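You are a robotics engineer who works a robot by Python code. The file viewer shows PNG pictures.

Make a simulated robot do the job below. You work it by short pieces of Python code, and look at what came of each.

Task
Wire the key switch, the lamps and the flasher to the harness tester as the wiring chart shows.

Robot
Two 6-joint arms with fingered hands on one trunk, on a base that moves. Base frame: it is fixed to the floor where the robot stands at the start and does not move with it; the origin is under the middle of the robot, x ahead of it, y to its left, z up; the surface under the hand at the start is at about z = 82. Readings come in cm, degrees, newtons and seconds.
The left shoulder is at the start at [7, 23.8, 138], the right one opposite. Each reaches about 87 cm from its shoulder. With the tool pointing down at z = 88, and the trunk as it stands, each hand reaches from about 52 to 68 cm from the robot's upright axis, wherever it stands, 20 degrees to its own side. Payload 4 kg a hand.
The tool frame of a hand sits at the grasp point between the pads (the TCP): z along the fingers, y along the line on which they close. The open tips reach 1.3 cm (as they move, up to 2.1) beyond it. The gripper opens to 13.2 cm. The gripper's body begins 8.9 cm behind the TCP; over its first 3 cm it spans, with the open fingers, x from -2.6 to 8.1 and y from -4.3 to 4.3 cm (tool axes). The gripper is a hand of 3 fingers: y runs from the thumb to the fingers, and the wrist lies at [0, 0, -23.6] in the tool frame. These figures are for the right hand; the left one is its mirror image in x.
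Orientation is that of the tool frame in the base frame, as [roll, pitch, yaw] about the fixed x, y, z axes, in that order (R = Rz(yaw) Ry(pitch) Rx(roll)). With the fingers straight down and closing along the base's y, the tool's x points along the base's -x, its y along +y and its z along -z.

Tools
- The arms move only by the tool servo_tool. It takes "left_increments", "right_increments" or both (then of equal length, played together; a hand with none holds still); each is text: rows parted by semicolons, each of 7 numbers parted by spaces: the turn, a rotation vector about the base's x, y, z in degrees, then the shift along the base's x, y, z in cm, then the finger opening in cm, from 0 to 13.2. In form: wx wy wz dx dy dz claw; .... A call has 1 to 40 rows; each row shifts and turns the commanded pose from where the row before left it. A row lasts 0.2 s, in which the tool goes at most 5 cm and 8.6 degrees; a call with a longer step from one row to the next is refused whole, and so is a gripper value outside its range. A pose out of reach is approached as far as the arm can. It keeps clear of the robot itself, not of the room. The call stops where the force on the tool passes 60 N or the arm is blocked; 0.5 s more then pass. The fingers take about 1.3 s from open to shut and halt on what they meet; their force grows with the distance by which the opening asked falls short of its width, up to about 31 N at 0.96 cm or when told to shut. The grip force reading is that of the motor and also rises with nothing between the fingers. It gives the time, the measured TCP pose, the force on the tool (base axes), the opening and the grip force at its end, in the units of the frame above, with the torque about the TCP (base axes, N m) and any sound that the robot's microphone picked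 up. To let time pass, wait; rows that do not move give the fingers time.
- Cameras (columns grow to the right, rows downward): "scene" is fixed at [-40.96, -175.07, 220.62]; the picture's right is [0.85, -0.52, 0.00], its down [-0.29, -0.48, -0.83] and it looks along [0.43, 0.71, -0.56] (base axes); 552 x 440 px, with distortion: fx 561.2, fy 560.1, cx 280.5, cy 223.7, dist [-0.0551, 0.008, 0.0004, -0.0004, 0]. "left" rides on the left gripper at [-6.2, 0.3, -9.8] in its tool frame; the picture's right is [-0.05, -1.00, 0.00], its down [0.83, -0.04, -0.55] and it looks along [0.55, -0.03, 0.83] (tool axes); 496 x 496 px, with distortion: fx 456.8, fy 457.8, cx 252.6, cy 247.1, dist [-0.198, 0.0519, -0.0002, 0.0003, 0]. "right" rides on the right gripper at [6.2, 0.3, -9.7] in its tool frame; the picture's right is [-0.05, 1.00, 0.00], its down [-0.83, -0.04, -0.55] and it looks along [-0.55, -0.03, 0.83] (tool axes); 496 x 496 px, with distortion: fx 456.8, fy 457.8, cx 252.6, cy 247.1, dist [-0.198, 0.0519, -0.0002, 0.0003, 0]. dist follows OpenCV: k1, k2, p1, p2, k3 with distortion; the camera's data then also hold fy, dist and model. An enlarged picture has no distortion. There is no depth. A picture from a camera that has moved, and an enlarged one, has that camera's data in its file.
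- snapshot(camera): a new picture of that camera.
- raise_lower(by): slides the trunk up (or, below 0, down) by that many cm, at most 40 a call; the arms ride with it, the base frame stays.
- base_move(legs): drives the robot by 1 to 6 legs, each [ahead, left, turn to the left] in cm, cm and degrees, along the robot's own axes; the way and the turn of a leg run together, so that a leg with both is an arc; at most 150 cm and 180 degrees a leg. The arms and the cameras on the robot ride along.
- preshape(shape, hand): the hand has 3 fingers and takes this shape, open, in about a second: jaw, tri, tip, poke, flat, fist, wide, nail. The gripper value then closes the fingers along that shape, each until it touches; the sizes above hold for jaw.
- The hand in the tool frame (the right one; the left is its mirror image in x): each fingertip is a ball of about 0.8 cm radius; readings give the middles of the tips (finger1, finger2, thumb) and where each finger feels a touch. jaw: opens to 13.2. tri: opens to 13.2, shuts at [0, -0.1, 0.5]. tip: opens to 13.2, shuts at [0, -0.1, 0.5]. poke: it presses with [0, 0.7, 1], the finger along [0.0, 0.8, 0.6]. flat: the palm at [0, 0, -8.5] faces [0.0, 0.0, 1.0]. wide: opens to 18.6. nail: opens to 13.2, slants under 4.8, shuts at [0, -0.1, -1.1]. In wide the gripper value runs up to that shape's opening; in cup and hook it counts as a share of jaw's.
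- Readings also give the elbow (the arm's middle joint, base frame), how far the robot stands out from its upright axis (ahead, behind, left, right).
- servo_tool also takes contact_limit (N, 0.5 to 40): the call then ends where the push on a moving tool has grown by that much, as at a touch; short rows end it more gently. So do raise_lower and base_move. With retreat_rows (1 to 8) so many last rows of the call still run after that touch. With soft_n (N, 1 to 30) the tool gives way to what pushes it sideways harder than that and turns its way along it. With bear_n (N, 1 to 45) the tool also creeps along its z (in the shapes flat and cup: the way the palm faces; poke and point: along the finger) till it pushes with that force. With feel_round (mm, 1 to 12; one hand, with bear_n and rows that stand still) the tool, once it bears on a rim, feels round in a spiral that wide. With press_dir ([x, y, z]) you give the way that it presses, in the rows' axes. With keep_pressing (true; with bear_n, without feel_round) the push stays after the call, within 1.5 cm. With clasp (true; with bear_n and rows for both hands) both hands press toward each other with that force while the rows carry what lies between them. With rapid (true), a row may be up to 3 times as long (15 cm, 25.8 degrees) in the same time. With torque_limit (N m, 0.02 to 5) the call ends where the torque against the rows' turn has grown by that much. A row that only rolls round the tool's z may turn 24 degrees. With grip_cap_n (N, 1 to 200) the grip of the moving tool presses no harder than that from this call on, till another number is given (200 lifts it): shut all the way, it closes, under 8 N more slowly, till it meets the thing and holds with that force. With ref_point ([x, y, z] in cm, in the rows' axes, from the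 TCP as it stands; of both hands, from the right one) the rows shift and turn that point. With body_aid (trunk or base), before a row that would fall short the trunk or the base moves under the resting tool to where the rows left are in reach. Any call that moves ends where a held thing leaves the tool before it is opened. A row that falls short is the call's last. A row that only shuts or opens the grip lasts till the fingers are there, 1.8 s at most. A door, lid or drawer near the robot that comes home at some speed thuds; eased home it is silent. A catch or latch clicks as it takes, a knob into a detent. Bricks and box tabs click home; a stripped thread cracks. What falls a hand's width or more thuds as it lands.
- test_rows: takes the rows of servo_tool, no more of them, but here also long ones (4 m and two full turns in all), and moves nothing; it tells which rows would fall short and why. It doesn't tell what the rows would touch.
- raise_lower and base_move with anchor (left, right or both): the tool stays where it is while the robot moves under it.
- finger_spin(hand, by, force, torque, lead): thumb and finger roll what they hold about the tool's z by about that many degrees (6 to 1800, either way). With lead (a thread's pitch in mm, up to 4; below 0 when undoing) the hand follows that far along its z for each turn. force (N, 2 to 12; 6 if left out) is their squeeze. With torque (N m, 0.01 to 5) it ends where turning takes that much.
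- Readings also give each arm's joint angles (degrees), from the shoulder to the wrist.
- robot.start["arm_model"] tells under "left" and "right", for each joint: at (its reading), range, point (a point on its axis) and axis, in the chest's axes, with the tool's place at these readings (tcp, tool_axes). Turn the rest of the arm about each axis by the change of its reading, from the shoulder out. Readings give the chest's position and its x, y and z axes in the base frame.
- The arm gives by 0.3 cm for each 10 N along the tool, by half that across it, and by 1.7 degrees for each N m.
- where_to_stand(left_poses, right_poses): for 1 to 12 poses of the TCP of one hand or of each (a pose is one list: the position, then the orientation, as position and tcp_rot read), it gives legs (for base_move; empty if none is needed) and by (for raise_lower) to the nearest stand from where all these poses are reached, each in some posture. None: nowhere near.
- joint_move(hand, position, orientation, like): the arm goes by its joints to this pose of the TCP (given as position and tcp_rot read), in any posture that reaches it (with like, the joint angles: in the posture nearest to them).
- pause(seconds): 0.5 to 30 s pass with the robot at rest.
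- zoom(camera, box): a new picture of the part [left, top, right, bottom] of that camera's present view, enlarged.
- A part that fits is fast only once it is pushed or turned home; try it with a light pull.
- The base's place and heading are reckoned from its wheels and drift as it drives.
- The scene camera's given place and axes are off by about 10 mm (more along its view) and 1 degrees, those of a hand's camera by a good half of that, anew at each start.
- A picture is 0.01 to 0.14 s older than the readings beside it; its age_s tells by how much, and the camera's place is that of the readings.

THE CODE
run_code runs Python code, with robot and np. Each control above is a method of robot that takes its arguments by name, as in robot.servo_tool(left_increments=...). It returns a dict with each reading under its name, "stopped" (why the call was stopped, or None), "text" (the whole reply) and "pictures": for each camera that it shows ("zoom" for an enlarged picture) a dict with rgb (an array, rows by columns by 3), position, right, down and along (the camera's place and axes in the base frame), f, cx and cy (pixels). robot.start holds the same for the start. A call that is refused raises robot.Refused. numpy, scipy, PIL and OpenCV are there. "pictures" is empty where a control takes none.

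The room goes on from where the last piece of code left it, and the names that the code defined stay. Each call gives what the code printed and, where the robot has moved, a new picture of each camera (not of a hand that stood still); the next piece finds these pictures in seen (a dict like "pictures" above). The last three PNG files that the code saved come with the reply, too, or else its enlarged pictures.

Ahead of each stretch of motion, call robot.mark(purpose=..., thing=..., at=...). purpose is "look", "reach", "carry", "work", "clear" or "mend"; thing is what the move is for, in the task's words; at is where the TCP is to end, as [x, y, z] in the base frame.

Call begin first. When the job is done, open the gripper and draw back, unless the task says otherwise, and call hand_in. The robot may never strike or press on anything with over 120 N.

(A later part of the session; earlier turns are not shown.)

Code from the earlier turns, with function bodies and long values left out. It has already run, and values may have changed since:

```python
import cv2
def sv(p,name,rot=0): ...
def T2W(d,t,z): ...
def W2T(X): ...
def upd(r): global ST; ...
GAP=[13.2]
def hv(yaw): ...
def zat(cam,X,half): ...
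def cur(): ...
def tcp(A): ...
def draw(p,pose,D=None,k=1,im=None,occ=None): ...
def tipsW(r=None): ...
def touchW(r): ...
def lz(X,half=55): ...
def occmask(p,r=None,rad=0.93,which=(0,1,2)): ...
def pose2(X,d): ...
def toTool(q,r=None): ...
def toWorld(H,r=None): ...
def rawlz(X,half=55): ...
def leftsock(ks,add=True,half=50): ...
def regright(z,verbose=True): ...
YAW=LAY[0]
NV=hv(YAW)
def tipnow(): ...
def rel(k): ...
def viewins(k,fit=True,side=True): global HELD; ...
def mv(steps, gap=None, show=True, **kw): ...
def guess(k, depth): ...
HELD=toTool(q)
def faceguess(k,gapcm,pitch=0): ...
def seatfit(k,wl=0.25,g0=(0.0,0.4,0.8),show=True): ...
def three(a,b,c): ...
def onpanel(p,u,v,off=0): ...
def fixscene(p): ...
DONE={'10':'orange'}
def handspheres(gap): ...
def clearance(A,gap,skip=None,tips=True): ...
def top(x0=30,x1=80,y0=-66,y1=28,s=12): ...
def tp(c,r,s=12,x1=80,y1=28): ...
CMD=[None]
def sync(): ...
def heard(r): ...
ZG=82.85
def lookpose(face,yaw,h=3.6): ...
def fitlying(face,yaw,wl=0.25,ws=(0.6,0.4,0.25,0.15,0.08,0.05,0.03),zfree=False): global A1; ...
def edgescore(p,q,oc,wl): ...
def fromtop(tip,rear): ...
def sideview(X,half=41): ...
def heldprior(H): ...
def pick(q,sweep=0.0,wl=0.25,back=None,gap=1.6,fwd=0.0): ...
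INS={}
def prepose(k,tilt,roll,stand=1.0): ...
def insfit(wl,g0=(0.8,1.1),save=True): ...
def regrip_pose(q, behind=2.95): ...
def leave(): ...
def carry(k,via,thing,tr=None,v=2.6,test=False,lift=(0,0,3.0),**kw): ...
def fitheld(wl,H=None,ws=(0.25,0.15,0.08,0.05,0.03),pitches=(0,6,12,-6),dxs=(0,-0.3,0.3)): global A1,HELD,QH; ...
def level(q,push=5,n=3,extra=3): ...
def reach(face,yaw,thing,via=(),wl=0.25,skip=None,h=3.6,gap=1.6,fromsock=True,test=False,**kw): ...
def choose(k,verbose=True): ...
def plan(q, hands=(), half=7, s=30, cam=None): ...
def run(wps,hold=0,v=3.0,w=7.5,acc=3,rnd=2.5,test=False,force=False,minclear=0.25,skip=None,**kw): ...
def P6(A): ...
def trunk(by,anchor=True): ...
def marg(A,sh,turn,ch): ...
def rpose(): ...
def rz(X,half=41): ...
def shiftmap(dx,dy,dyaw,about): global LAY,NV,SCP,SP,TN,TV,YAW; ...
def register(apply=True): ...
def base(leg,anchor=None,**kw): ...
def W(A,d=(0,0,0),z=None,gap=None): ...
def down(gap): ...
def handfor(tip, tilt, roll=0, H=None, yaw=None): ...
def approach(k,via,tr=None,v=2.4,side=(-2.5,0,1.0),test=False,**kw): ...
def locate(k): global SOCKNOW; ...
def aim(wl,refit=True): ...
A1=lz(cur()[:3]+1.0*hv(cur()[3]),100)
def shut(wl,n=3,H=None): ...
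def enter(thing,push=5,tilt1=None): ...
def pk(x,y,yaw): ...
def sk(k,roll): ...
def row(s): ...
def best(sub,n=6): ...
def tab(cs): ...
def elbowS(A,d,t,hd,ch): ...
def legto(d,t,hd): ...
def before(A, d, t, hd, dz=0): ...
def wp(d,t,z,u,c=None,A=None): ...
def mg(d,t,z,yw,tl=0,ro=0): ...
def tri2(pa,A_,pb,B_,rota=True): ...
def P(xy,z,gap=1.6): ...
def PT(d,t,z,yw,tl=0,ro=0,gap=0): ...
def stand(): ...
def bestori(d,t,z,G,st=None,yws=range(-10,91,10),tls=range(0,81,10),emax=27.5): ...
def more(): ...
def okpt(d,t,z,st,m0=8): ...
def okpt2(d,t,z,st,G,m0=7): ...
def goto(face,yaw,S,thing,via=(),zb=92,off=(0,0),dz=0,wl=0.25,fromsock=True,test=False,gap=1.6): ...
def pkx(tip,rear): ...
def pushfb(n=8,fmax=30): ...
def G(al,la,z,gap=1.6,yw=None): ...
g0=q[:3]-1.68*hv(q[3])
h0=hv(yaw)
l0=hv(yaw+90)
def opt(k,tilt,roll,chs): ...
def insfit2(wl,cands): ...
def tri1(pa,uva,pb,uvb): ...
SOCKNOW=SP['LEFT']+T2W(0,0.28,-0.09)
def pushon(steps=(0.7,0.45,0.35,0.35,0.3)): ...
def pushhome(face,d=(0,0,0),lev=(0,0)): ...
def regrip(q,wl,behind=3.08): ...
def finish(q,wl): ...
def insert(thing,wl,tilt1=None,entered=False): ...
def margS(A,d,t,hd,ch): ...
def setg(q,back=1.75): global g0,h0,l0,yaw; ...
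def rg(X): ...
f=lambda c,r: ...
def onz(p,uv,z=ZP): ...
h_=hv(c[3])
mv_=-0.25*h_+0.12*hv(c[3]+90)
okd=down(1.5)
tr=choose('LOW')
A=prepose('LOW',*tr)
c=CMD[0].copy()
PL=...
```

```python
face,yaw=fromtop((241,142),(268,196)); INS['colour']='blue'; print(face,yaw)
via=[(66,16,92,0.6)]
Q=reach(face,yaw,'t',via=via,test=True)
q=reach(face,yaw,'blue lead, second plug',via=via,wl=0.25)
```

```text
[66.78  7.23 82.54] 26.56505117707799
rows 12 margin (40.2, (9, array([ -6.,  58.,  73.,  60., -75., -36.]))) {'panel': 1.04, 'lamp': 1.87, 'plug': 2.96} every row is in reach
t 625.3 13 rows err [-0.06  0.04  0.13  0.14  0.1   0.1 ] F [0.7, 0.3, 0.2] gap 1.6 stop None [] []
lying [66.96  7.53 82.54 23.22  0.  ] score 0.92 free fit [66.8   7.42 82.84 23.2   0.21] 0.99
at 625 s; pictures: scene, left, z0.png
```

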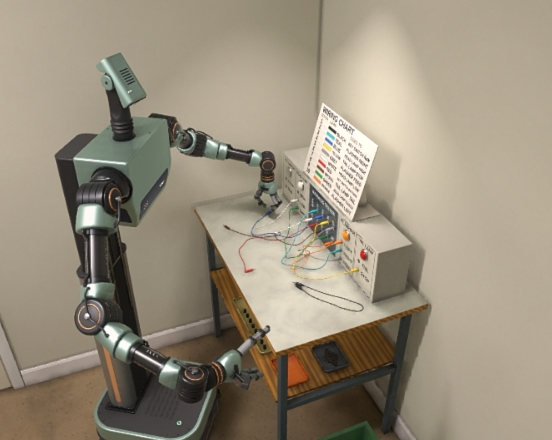

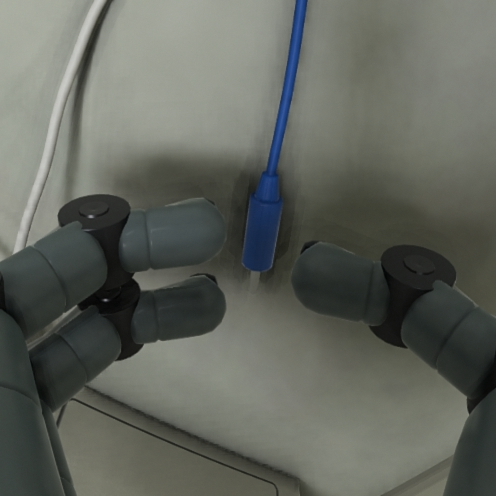

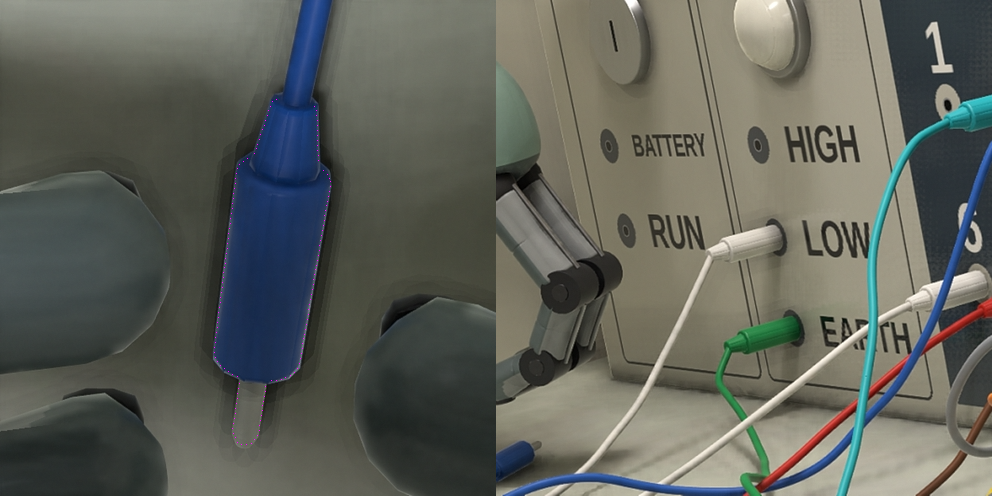

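```python
ok=pick(q,0,0.25,back=1.85); print(ok)
st=stand()
for tilt,roll in ((13,12),(15,12),(15,8),(13,18)): opt('HIGH',tilt,roll,(st[3],))
if ok:
    tr=(14,12); A=prepose('HIGH',*tr); c=CMD[0].copy(); INS.update(k='HIGH',tilt=tr[0],roll=tr[1])
    robot.mark(purpose='carry',thing='blue lead, second plug, to head lamp HIGH',at=list(tcp(A).round(1))); A[2]-=0.2
    PL=[np.r_[c[:3]+T2W(0,0,3),c[3:],0],PT(65,14,93,5,8,5),np.r_[A[:3]+T2W(-2.5,0,0.6),A[3:],0],np.r_[A,0]]
    run(PL,v=2.0,acc=3,hold=1,grip_cap_n=9); print(aim(0.25))
```

```text
t 627.0 7 rows err [-0.03  0.14 -0.02 -0.02  0.2  -0.2 ] F [0.5, -0.1, 0.5] gap 1.6 stop None [] []
down: tips z [82.86 82.8  82.91] touch [[-1.22, 1.53, -0.33], [1.06, 1.59, -0.34], [0.0, -1.74, -0.27]] F [0.7, -0.5, 1.4]
shut: gap 0.82 gf 5.5 [[-1.22, 1.08, -1.22], [1.16, 1.08, -1.07], [-0.01, -1.34, -1.29]]
held [ 1.67 -0.17 -1.01] yaw/pitch in hand [4.19 0.63] scores [(0.99, 1), (0.99, 0), (0.99, 0), (0.65, -2)]
True
13 12 {'panel': 0.46, 'lamp': 0.11, 'plug': 1.96} [[34, 32, 30]]
15 12 {'panel': 0.47, 'lamp': 0.28, 'plug': 1.81} [[33, 31, 30]]
15 8 {'panel': 0.47, 'lamp': 0.12, 'plug': 1.92} [[31, 29, 28]]
13 18 {'panel': 0.46, 'lamp': 0.04, 'plug': 1.8} [[33, 35, 34]]
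t 632.0 14 rows err [ 0.09 -0.01 -0.06  0.07 -0.39  0.06] F [0.4, -0.6, 0.0] gap 0.62 stop None [] []
held [ 1.73 -0.19 -0.87] yaw/pitch in hand [5.53 1.33] scores [(0.95, 1), (0.95, 1), (0.95, 1), (0.95, 1)]
sockets ['HIGH'] 0.86 off model [-0.    0.23  0.03] tip rel [-0.82 -0.14 -0.15] plug yaw/pitch -1.7 15.7 gap 0.62
True
at 632 s; pictures: scene, left, z0.png
```

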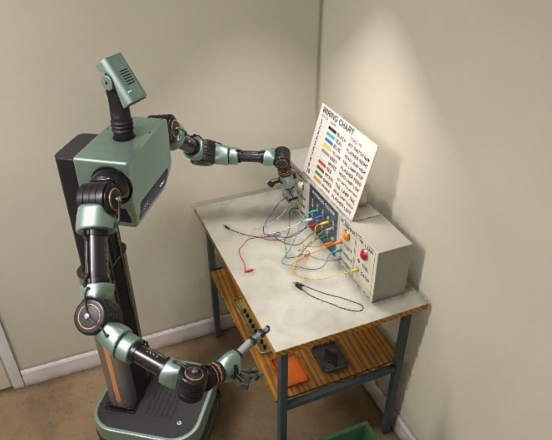

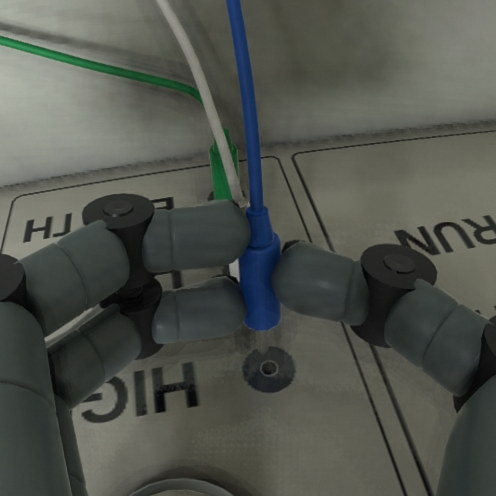

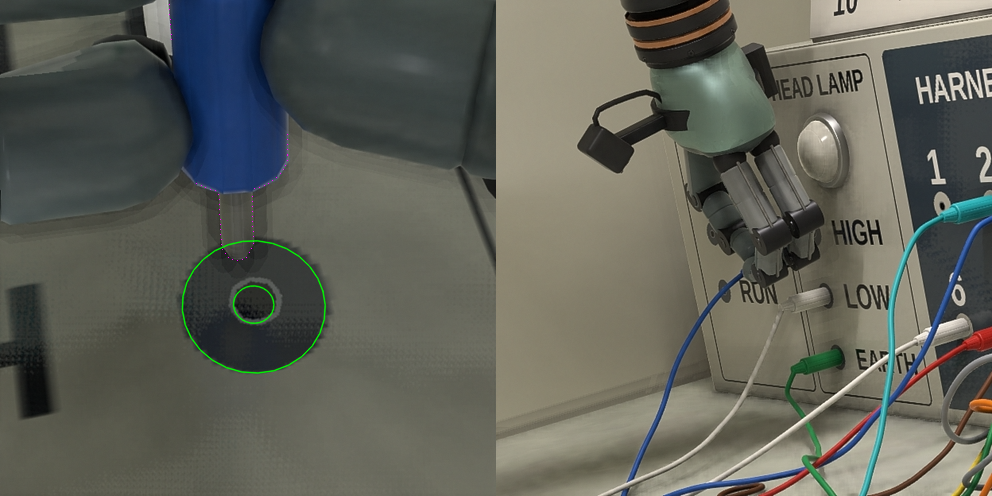

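```python
SOCKNOW=SOCKNOW+T2W(0,0.02,-0.05)
print(insert('blue plug into head lamp HIGH',0.25))
```

```text
mouth F [-1.03  0.75  1.  ] t 635.3 moved [0.32 0.   1.14] ytr [-12.93  16.58  12.09] F [-2.54 -0.59 -0.8 ] gap 0.45 gf 6.9 stop None []
face rel [-0.82  0.04  0.04] yaw/pitch -1.3 -0.4 score 0.83
face rel [-0.74  0.1   0.  ] yaw/pitch -1.0 4.4 score 0.94
todo [ 0.17  0.02 -0.21]
 push 0 F [-8.54  1.6  -0.38] thumb [-3.46  0.98  0.33] gap 0.07 []
 push 1 F [-11.32   0.03  -1.39] thumb [-2.94  1.05  0.39] gap 0.12 ['heard: snap']
True
at 641 s; pictures: scene, left, z0.png
```

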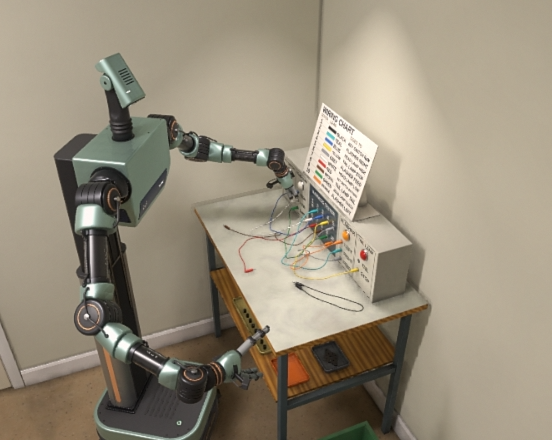

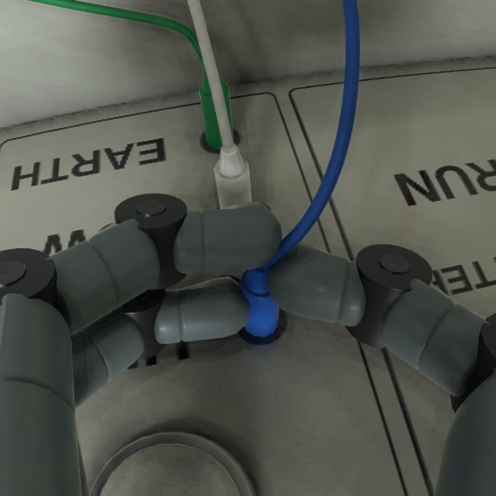

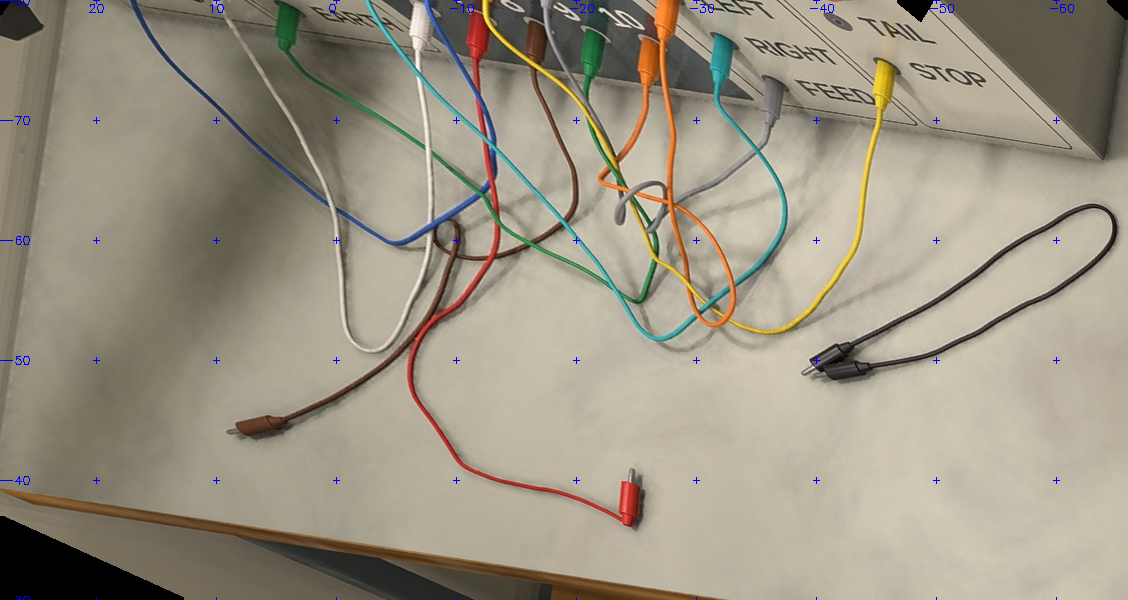

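```python
fA,yA=fromtop((802,374),(855,344)); fB,yB=fromtop((813,376),(872,368)); print(fA,yA,fB,yB); INS['colour']='black'
for al in (0,-2,-7): print(al,[round(margS(np.r_[(fA+(al-1.75)*hv(yA))[:2],z,yA,0,0],*stand())) for z in (82.85,86.5)])
via=[(61,4,97,0.15),(54,-16,95,0.55),(54,-30,91,0.9)]
Q=reach(fA-1.5*hv(yA),yA,'t',via=via,test=True)
```

```text
[ 49.61 -40.2   82.54] 119.5114985570903 [ 48.87 -41.25  82.54] 97.72182580013086
0 [9, 8]
-2 [9, 8]
-7 [-99, -99]
rows 26 margin (-2.3, (13, array([  15.,    9.,   97.,   -1., -117.,    3.]))) {'panel': 0.92, 'lamp': 1.08, 'plug': 2.37} left hand would fall short: row 13, 14, 15 (row 13: joint 5 at its end (1 is at the shoulder); short by 2.9 cm and 7.0 degrees; another posture of the arm reaches the last pose; with body_aid the robot looks for a place from which the rows are in reach)
at 641 s; pictures: scene
```

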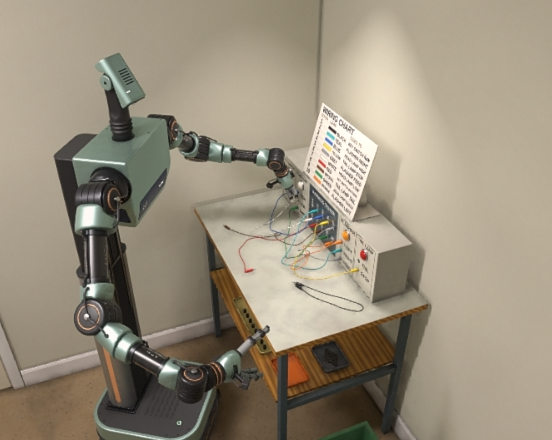

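```python
via=[(60,4,96,0.15),(51,-14,91.5,0.55),(53,-29,89.5,0.9)]
Q=reach(fA-1.0*hv(yA),yA,'t',via=via,test=True)
q=reach(fA-1.0*hv(yA),yA,'black lead, first plug',via=via,wl=1.0)
sv_=sideview(SP['HIGH']-2*NV)
q=fitlying(fA,yA,1.0); i0=draw(A1,q,occ=occmask(A1)); qb=fitlying(fB,yB,1.0); i1=draw(A1,qb,occ=occmask(A1))
setg(q,1.85); print('twin face',rg(qb),'twin rear',rg(qb[:3]-3.35*hv(qb[3])))
sv(np.hstack([i0,i1]),'z0.png'); sv(np.hstack([plan(q,[G(-3,0,ZG),G(0,0,ZG)],half=8),sv_]),'z1.png')
```

```text
rows 26 margin (1.4, (13, array([   8.,    9.,  100.,   -0., -114.,    5.]))) {'panel': 0.93, 'lamp': 1.09, 'plug': 2.38} every row is in reach
t 647.3 27 rows err [-0.11  0.01 -0.    0.19  0.3   0.  ] F [0.0, -0.3, -0.7] gap 1.56 stop None [] []
lying [ 49.59 -40.02  82.54 121.73   0.  ] score 0.84 free fit [ 49.62 -40.07  82.62 121.83  -0.91] 0.81
lying [ 49.59 -40.01  82.54 121.68   0.  ] score 0.8 free fit [ 49.61 -40.05  82.6  121.74  -0.  ] 0.86
lying [ 49.   -41.16  82.54 100.53   0.  ] score 0.83 free fit [ 49.01 -41.17  82.56 100.35   0.66] 0.83
twin face (1.18, 1.1) twin rear (-1.94, 2.31)
at 647 s; pictures: scene, left, z0.png, z1.png
```

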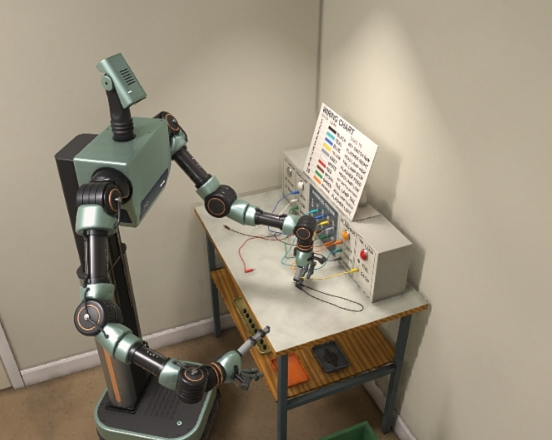

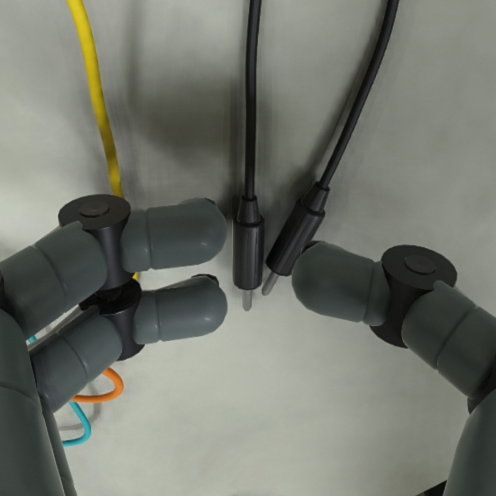

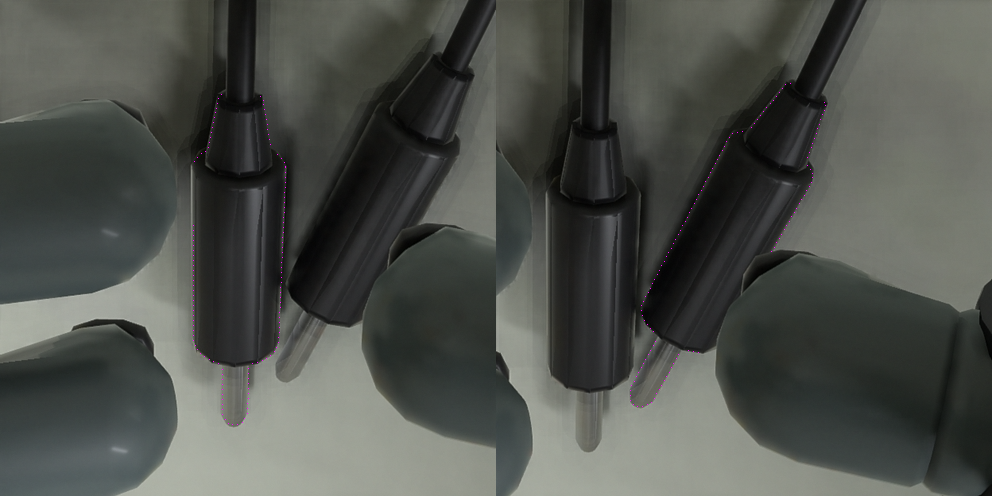

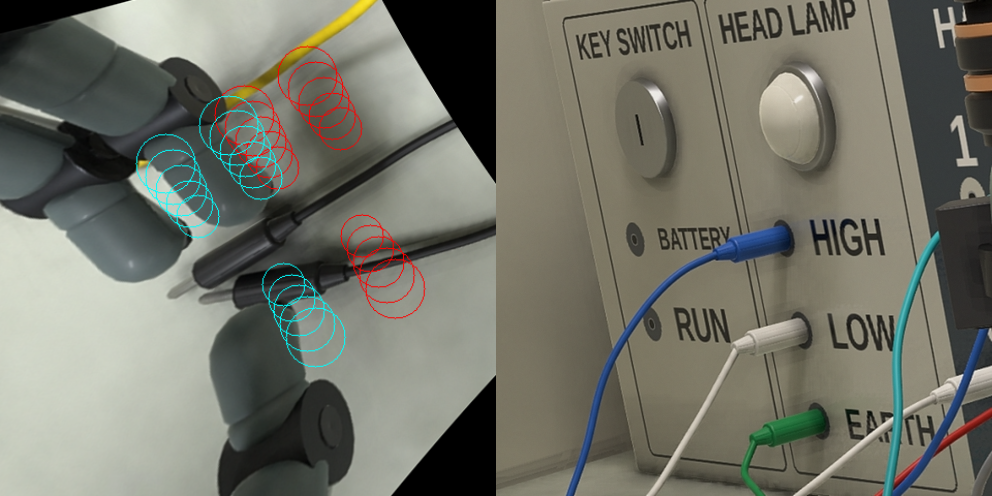

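```python
w=[G(-2.9,-0.05,84.6),G(-2.9,-0.05,83.15),G(-0.8,-0.05,83.1),G(0.3,-0.1,83.05)]
Q=run(w,v=0.75,acc=2,rnd=0.3,test=True)
run(w,v=0.75,acc=2,rnd=0.3,minclear=0.1,hold=1)
sv(lz(g0+h0+l0,130)['rgb'],'z0.png'); print(tipsW()[:,2],rg(cur()))
```

```text
rows 12 margin (14.9, (0, array([ 38.,  -8.,  46.,  -6., -85.,  78.]))) {'panel': 11.07, 'lamp': 10.54, 'plug': 7.76} every row is in reach
t 650.0 13 rows err [-0.21 -0.01  0.14 -0.18  0.2  -0.3 ] F [-0.3, 0.6, 0.7] gap 1.56 stop None [] []
[83.22 83.12 83.21] (0.4, 0.09)
at 650 s; pictures: scene, left, z0.png
```

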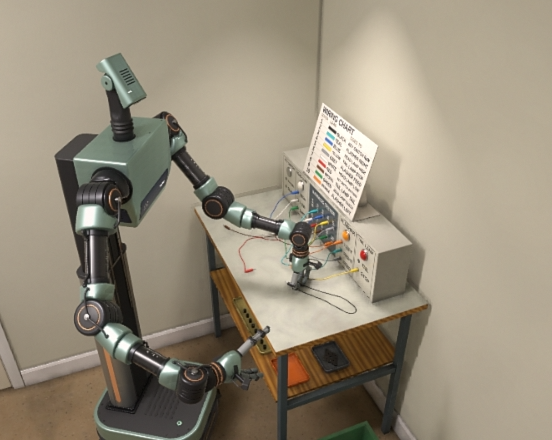

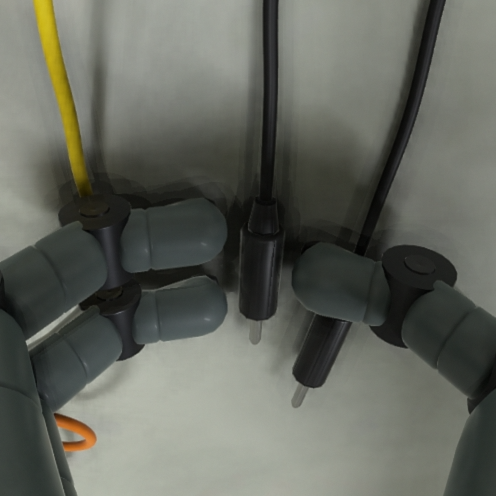

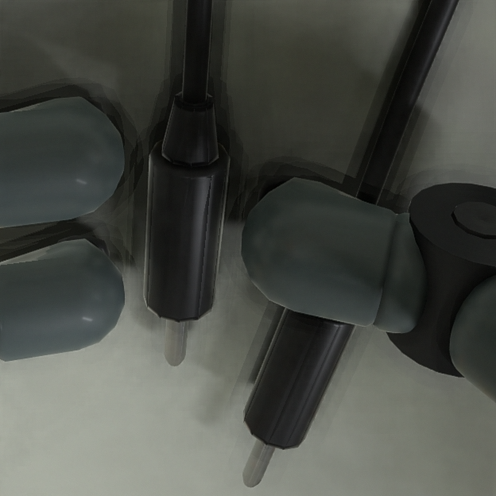

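```python
run([G(1.25,0.0,83.1),G(-0.1,0.0,83.05),G(-0.1,0.0,82.92)],v=0.6,acc=1,rnd=0.1,minclear=0.1)
okd=down(1.6); print(okd)
if okd: print(shut(1.0))
else: sv(lz(q[:3],100)['rgb'],'z0.png')
```

```text
t 651.5 6 rows err [-0.14 -0.    0.08 -0.18  0.3  -0.2 ] F [-0.2, 0.3, 0.8] gap 1.56 stop None [] []
down: tips z [82.88 82.78 82.87] touch [[-1.24, 1.55, -0.28], None, [0.31, -2.03, -0.57]] F [0.1, -0.1, 3.5]
True
shut: gap 0.57 gf 4.4 [[-1.18, 0.94, -1.11], [1.22, 1.02, -1.06], [-0.02, -1.28, -1.22]]
held [ 1.92 -0.28 -0.99] yaw/pitch in hand [6.7  0.17] scores [(0.88, 0), (0.88, 1), (0.85, 0), (0.46, -7)]
True
at 653 s; pictures: scene, left, z0.png
```

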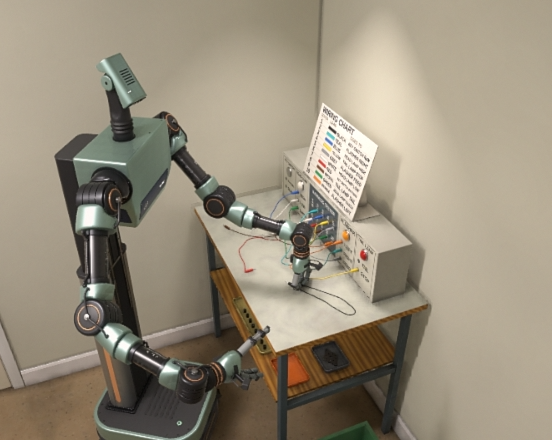

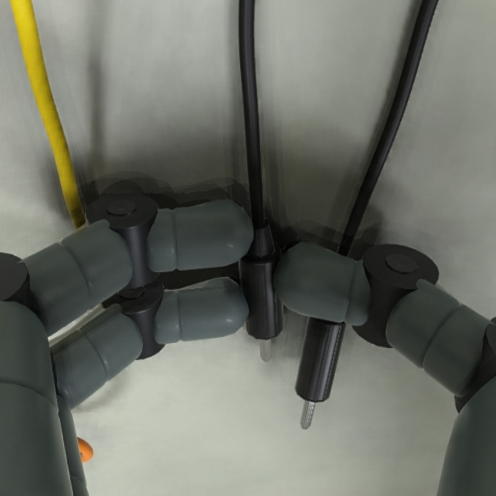

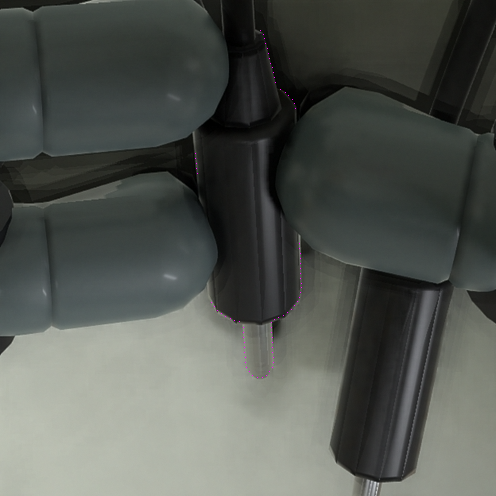

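```python
import inspect
print(cur(), CMD[0], stand(), HELD, INS, DONE)
sv(top(),'z0.png')
```

```text
[ 50.46 -41.63  82.85 121.5    0.2   -0.2 ] [ 50.46 -41.63  82.85 121.5    0.2   -0.2 ] (np.float64(-1.3095467488730757), np.float64(-14.851194810940834), -42.8, 137.96) (array([ 1.92, -0.28, -0.99]), array([ 0.99, -0.12, -0.  ])) {'k': 'HIGH', 'tilt': 14, 'roll': 12, 'thumb': array([-3.02,  1.02,  0.44]), 'colour': 'black', 'lever': np.float64(3.0839473395495034)} {'10': 'orange', 'FEED': 'grey', '5': 'grey', 'STOP': 'yellow', '9': 'green', '4': 'yellow', '8': 'brown', '3': 'blue', '7': 'red', 'RIGHT': 'teal', 'LEFT': 'orange', '2': 'teal', 'EARTH': 'green', '6': 'white', 'LOW': 'white', 'HIGH': 'blue'}
at 653 s; pictures: z0.png
```

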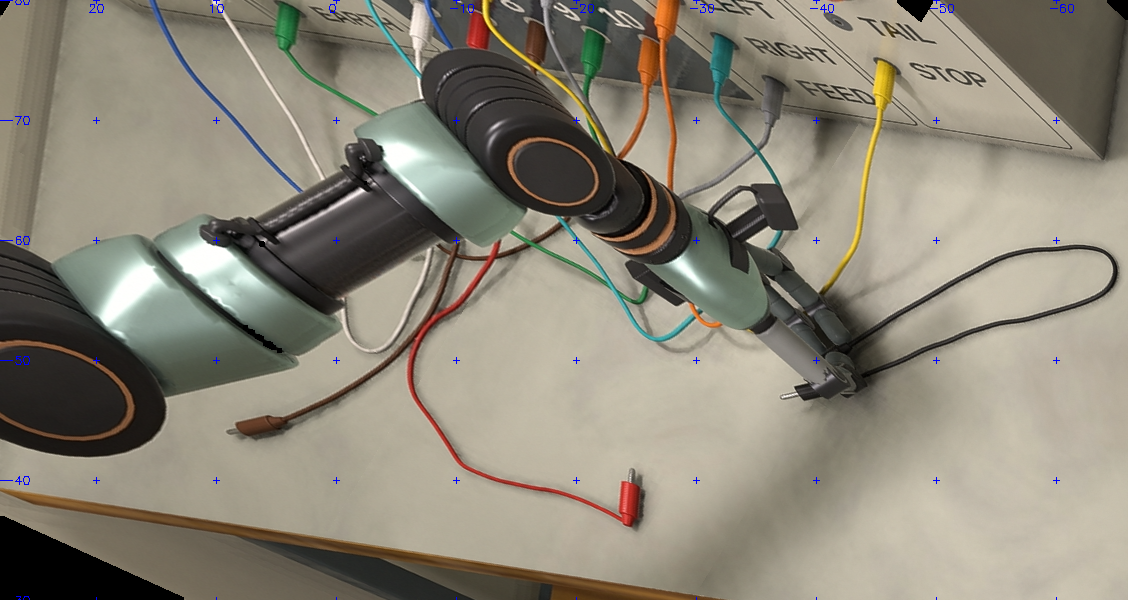

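```python
print(YAW, W2T(cur()[:3]), W2T(SP['1']), W2T(SP['RUN']), W2T(SP['BATTERY']))
k='1'
tr=choose(k); A=prepose(k,*tr); A[2]-=0.2
print(tr,A,W2T(A[:3]))
c=cur(); d0,t0,_=W2T(c[:3])
side=(-2.2,1.2,0.7)
wps=[np.r_[c[:2],86,c[3:6],0], PT(49.5,-32,90,100,2,0), PT(51,-16,93,70,8,-4), PT(58,-3,96,YAW+4,12,-12), np.r_[A[:3]+T2W(*side)+T2W(-3,0.5,1.5),A[3:],0], np.r_[A[:3]+T2W(*side),A[3:],0], np.r_[A,0]]
Q=run(wps,test=True,skip=k)
sv(sideview(SP[k]-8*NV,110),'z0.png')
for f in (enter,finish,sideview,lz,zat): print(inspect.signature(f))
```

```text
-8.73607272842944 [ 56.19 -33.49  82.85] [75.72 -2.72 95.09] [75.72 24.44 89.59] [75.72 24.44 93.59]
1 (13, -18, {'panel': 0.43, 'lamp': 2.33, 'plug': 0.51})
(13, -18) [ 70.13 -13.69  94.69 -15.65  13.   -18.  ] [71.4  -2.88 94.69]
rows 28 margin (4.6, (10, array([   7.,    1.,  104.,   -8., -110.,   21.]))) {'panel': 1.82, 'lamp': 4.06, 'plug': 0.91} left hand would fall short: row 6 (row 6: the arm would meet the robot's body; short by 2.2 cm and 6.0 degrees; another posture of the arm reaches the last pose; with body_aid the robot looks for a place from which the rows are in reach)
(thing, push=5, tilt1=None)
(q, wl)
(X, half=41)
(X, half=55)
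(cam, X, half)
at 653 s; pictures: scene, z0.png
```

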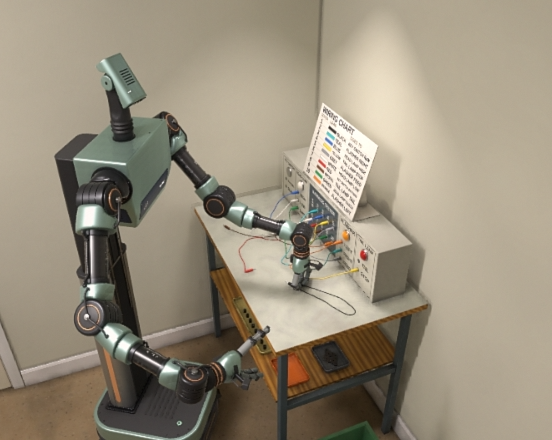

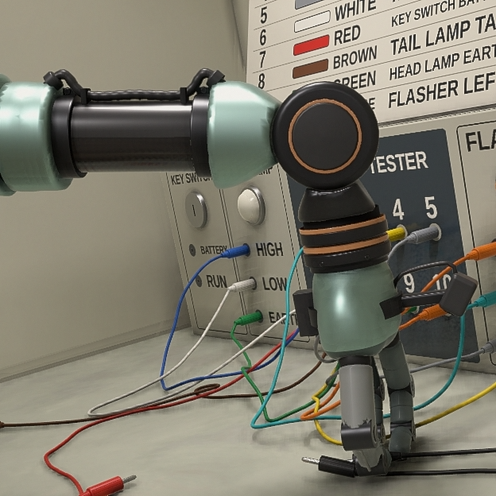

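```python
for (p1,p2) in [(PT(54,-28,89,100,2,0),PT(53,-15,92,60,8,-4)),(PT(53,-28,89,90,3,0),PT(52,-15,92,50,8,-4)),(PT(55,-28,89,95,3,0),PT(54,-15,92.5,50,10,-4))]:
    wps=[np.r_[c[:2],86,c[3:6],0], p1,p2, PT(58,-2,96,YAW+6,13,-12), np.r_[A[:3]+T2W(*side)+T2W(-3,0.5,1.0),A[3:],0], np.r_[A[:3]+T2W(*side),A[3:],0], np.r_[A,0]]
    Q=run(wps,test=True,skip=k)
```

```text
rows 26 margin (8.1, (10, array([   7.,    6.,  102.,   -3., -107.,   12.]))) {'panel': 1.82, 'lamp': 4.06, 'plug': 0.91} every row is in reach
rows 26 margin (8.8, (11, array([   6.,    4.,  103.,   -4., -106.,    5.]))) {'panel': 1.82, 'lamp': 4.06, 'plug': 0.91} every row is in reach
rows 26 margin (8.8, (11, array([   9.,    4.,  100.,   -6., -106.,    4.]))) {'panel': 1.82, 'lamp': 4.06, 'plug': 0.91} every row is in reach
at 653 s; pictures: scene
```

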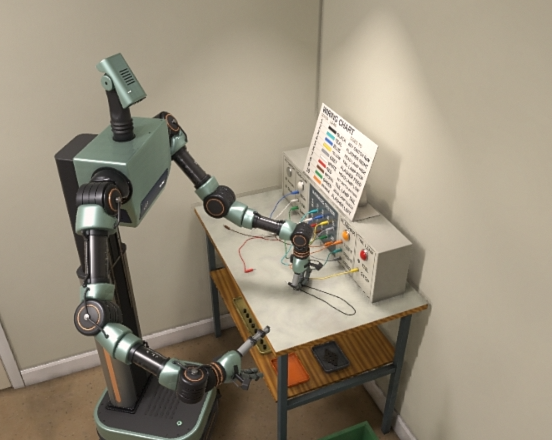

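```python
INS.update(k=k,tilt=tr[0],roll=tr[1],colour='black')
wps=[np.r_[c[:2],86,c[3:6],0], PT(53,-28,89,90,3,0),PT(52,-15,92,50,8,-4), PT(58,-2,96,YAW+6,13,-12), np.r_[A[:3]+T2W(*side)+T2W(-3,0.5,1.0),A[3:],0], np.r_[A[:3]+T2W(*side),A[3:],0], np.r_[A,0]]
robot.mark(purpose='carry',thing='black lead, plug to harness tester socket 1',at=list(tcp(A).round(1)))
run(wps,skip=k,hold=1,grip_cap_n=9)
print(aim(1.0)); sv(top(),'z1.png')
```

```text
t 659.4 27 rows err [-0.   -0.01 -0.19 -0.1  -0.19  0.32] F [0.3, -0.1, 0.4] gap 0.37 stop None [] []
held [ 2.1  -0.28 -1.03] yaw/pitch in hand [ 6.66 10.11] scores [(0.82, 10), (0.82, 11), (0.82, 10), (0.81, 10)]
sockets ['1'] 0.88 off model [-0.    0.19 -0.07] tip rel [-0.91 -0.12  0.22] plug yaw/pitch 7.0 19.5 gap 0.37
True
at 659 s; pictures: scene, left, z0.png, z1.png
```

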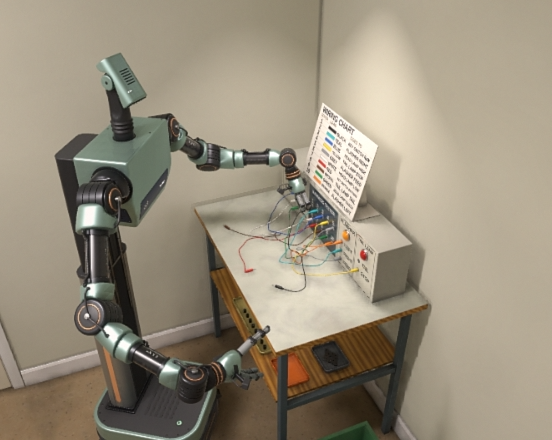

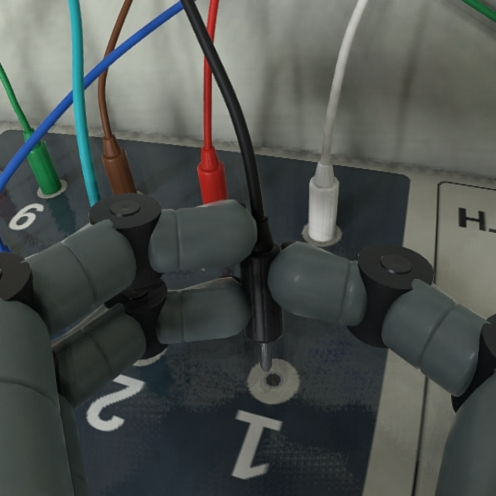

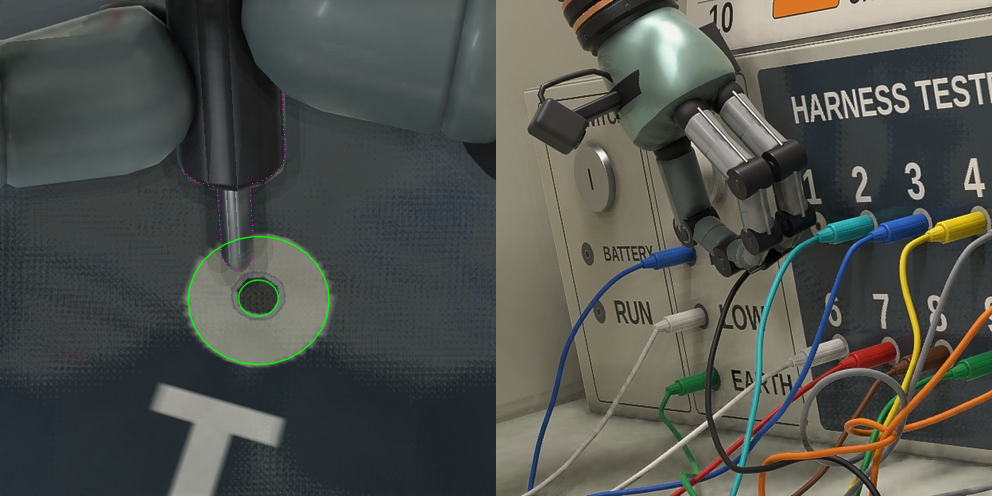

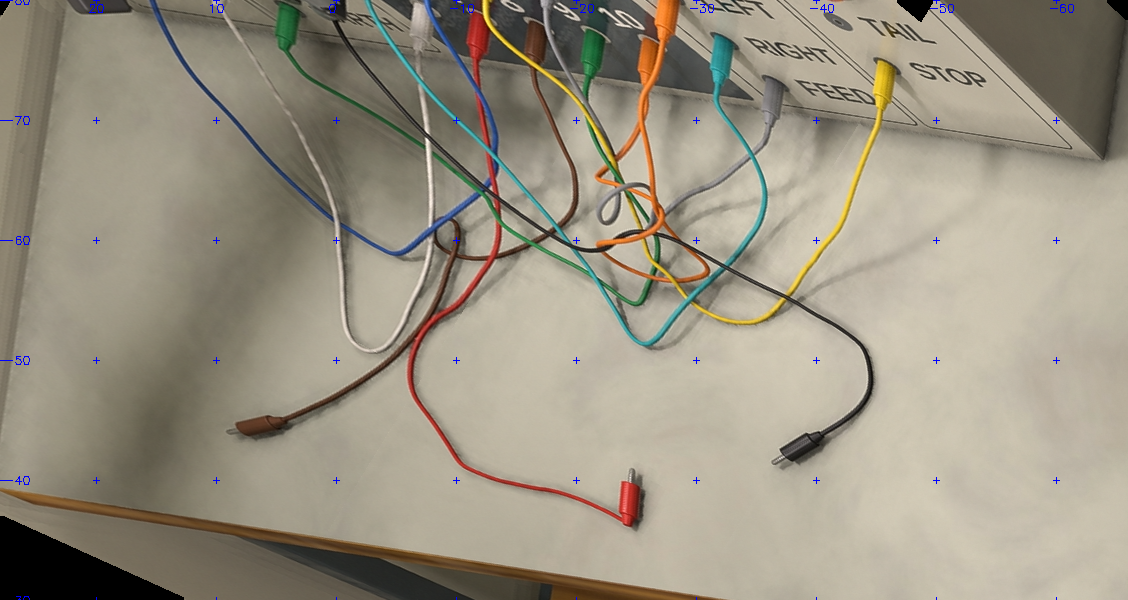

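```python
ok=insert('black lead, plug into harness tester socket 1',1.0); print(ok,DONE)
```

```text
mouth F [-0.17  0.48  0.1 ] t 663.1 moved [0.18 0.4  1.18] ytr [-15.47  15.5  -18.26] F [-4.31  1.06 -2.3 ] gap 0.27 gf 7.2 stop None []
face rel [-0.92  0.01 -0.02] yaw/pitch 0.2 0.8 score 0.83
face rel [-0.81 -0.22 -0.02] yaw/pitch 1.7 0.6 score 0.64
todo [ 0.05 -0.12 -0.07]
 push 0 F [-7.83  0.66  0.4 ] thumb [-3.4   1.03  0.01] gap 0.0 []
 push 1 F [-9.52  0.52 -0.82] thumb [-2.84  1.15  0.11] gap 0.0 ['heard: snap']
True {'10': 'orange', 'FEED': 'grey', '5': 'grey', 'STOP': 'yellow', '9': 'green', '4': 'yellow', '8': 'brown', '3': 'blue', '7': 'red', 'RIGHT': 'teal', 'LEFT': 'orange', '2': 'teal', 'EARTH': 'green', '6': 'white', 'LOW': 'white', 'HIGH': 'blue', '1': 'black'}
at 673 s; pictures: scene, left, z0.png
```

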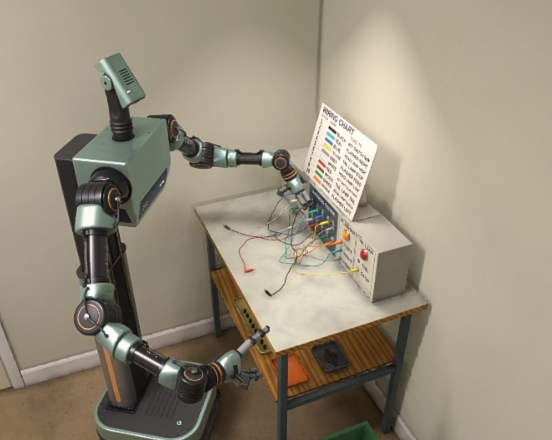

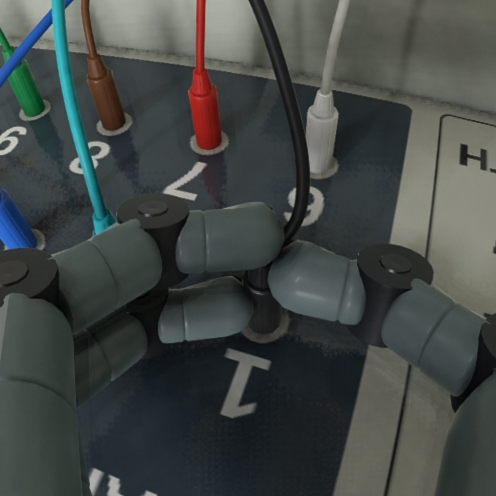

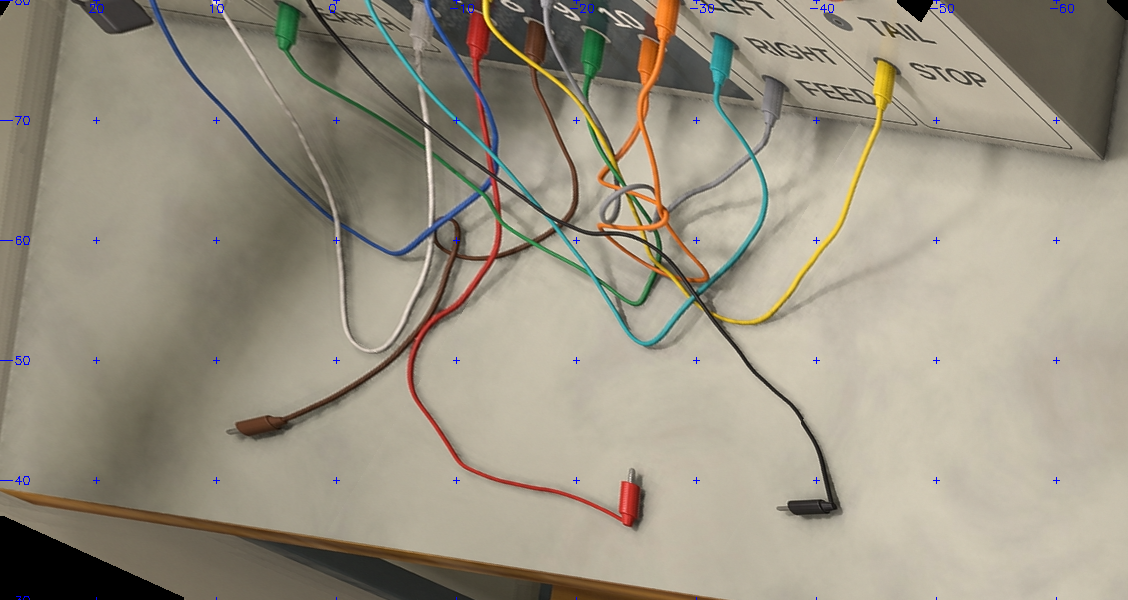

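```python
robot.mark(purpose='reach',thing='black lead, second plug',at=[37.7,-39.5,83])
T=top()
face,yaw=fromtop((777,509),(836,507)); print(face,yaw)
sv(np.hstack([cv2.resize(T[440:560,740:880],None,fx=4.1333,fy=4.1333,interpolation=cv2.INTER_CUBIC)[:496], sideview(np.r_[face[:2]+[0,-2],82.7],60)]),'z0.png')
Q=reach(face,yaw,'black lead, second plug',via=[(60,0,96,0.1),(50,-15,93,0.5)],wl=1.0,test=True)
```

```text
[ 37.63 -38.24  82.54] 91.94148639091435
rows 23 margin (0.2, (20, array([ 13., -23.,  83., -22., -97.,  47.]))) {'panel': 1.0, 'lamp': 2.96, 'plug': 1.33} left hand would fall short: row 16, 17, 18, 19, 20, 21 (row 16: the arm would meet the robot's body; short by 0.7 cm and 2.0 degrees; no clear posture reaches the last pose from here; it does with the base -7.1 cm ahead and -7.1 to the left; it does with the tool turned by [-1.0, 30.0, 0.0] degrees about the base axes; with body_aid the robot looks for a place from which the rows are in reach)
at 675 s; pictures: scene, z0.png
```

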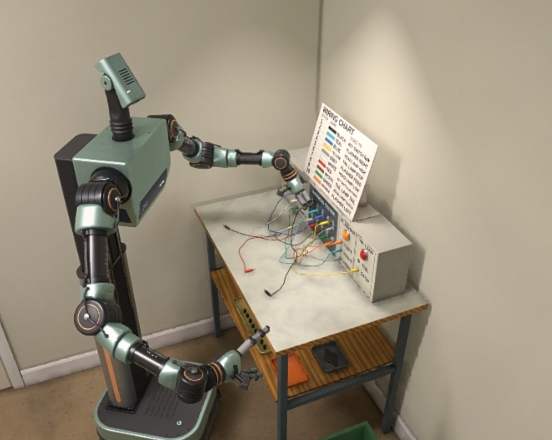

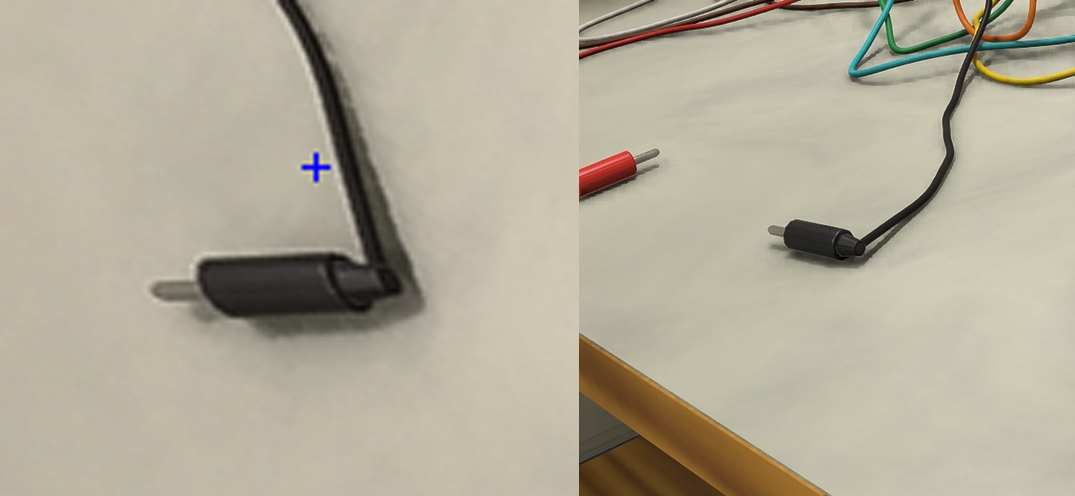

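```python
def sock(k,tilt,roll):
    H=(np.array([1.85,-0.25,-0.98]),np.array([0.994,-0.11,0]))
    A=handfor(SP[k]+0.5*NV,tilt,roll,H); return [A,np.r_[SP[k]-2.3*NV+[0,0,0.3],A[3],tilt+3,roll],np.r_[SP[k]-1.6*NV,A[3],23,roll]]
T2={'black':pkx((777,509),(836,507)),'RUN':sock('RUN',14,8),'red':pkx((632,468),(627,527)),'BATT':sock('BATTERY',14,10),'brown':pkx((227,433),(287,420)),'TAIL':sock('TAIL',14,10)}
keys=list(T2)
st=stand()
res=[]
for hd in range(-70,-25,5):
    a=np.radians(abs(hd-YAW)); dmax=32-23.5*(np.cos(a)+np.sin(a))
    for d in (dmax,dmax-3,dmax-6,dmax-9):
        for t in range(-30,6,3):
            for ch in (137.9,):
                r=[min(margS(A,d,t,hd,ch) for A in T2[k_]) for k_ in keys[:4]]
                res.append((min(r),round(d,1),t,hd,ch,np.round(r)))
res.sort(key=lambda a:-a[0])
for r in res[:12]: print(r, elbowS(T2['BATT'][2],*r[1:5])[1], elbowS(T2['RUN'][2],*r[1:5])[1])
tab([st])
for k_ in keys[:4]: print(k_,elbowS(T2[k_][0],*st))
```

```text
(np.float64(10.663476527251078), np.float64(-10.0), 0, -60, 137.9, array([15., 18., 12., 11.])) [ 36.08  27.32 125.63] [ 35.9   24.68 122.21]
(np.float64(8.926317009908985), np.float64(-10.0), -3, -60, 137.9, array([17., 13., 12.,  9.])) [ 36.06  24.89 126.44] [ 36.03  21.98 122.7 ]
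(np.float64(7.853172588922945), np.float64(-7.2), -9, -55, 137.9, array([11., 17., 11.,  8.])) [ 36.15  23.29 126.94] [ 36.16  20.54 122.87]
(np.float64(7.620747010831238), np.float64(-7.2), -6, -55, 137.9, array([ 8., 18., 10.,  9.])) [ 36.15  25.96 126.33] [ 35.95  23.47 122.48]
(np.float64(6.353266664280056), np.float64(-4.2), -18, -50, 137.9, array([ 9.,  6., 12.,  8.])) [ 36.29  17.85 126.76] [ 37.21  14.47 122.85]
(np.float64(6.0894500423054865), np.float64(-10.2), -3, -55, 137.9, array([ 9.,  6., 12., 18.])) [ 34.67  24.39 122.72] [ 35.35  21.31 120.96]
(np.float64(5.734120190940274), np.float64(-7.2), -12, -55, 137.9, array([14.,  6., 12.,  8.])) [ 36.18  20.3  127.01] [ 36.67  17.01 122.98]
(np.float64(4.939090201510936), np.float64(-7.2), -3, -55, 137.9, array([ 5., 19., 11., 11.])) [ 36.15  28.31 125.27] [ 35.87  25.98 121.82]
(np.float64(4.223621953111547), np.float64(-7.0), 3, -60, 137.9, array([ 8., 15., 12.,  4.])) [ 38.93  32.22 128.59] [ 37.66  30.67 123.64]
(np.float64(3.8748135982816336), np.float64(-4.2), -15, -50, 137.9, array([ 4., 17., 10.,  7.])) [ 36.16  21.1  127.03] [ 36.39  18.35 122.86]
(np.float64(2.7774300714828684), np.float64(-7.2), 0, -55, 137.9, array([ 3., 21., 12., 14.])) [ 36.18  30.34 123.9 ] [ 35.87  28.13 120.93]
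(np.float64(2.2713492042559267), np.float64(-7.2), -9, -50, 137.9, array([ 2., 15., 10., 17.])) [ 34.65  23.04 122.92] [ 35.37  20.16 120.82]
                         black    RUN    red   BATT  brown   TAIL
(np.float64(-1.3095467488730757), np.float64(-14.851194810940834), -42.8, 137.86)   -14     22      8     15    -99    -99
black (array([ 13.37, -19.06,  73.85, -18.47, -88.24,  49.96]), array([ 19.59, -13.2 , 109.14]))
RUN (array([ 11.09,  54.35,  46.54,  48.58, -60.38, -95.72]), array([ 37.25,  18.95, 120.11]))
red (array([ -7.29,  -5.68, 101.61,  -5.82, -94.29, -53.2 ]), array([ 14.57,  -1.  , 105.87]))
BATT (array([  5.34,  59.7 ,  56.63,  50.68, -64.44, -88.93]), array([ 36.47,  21.45, 122.03]))
at 675 s; pictures: none, as the robot has not moved
```

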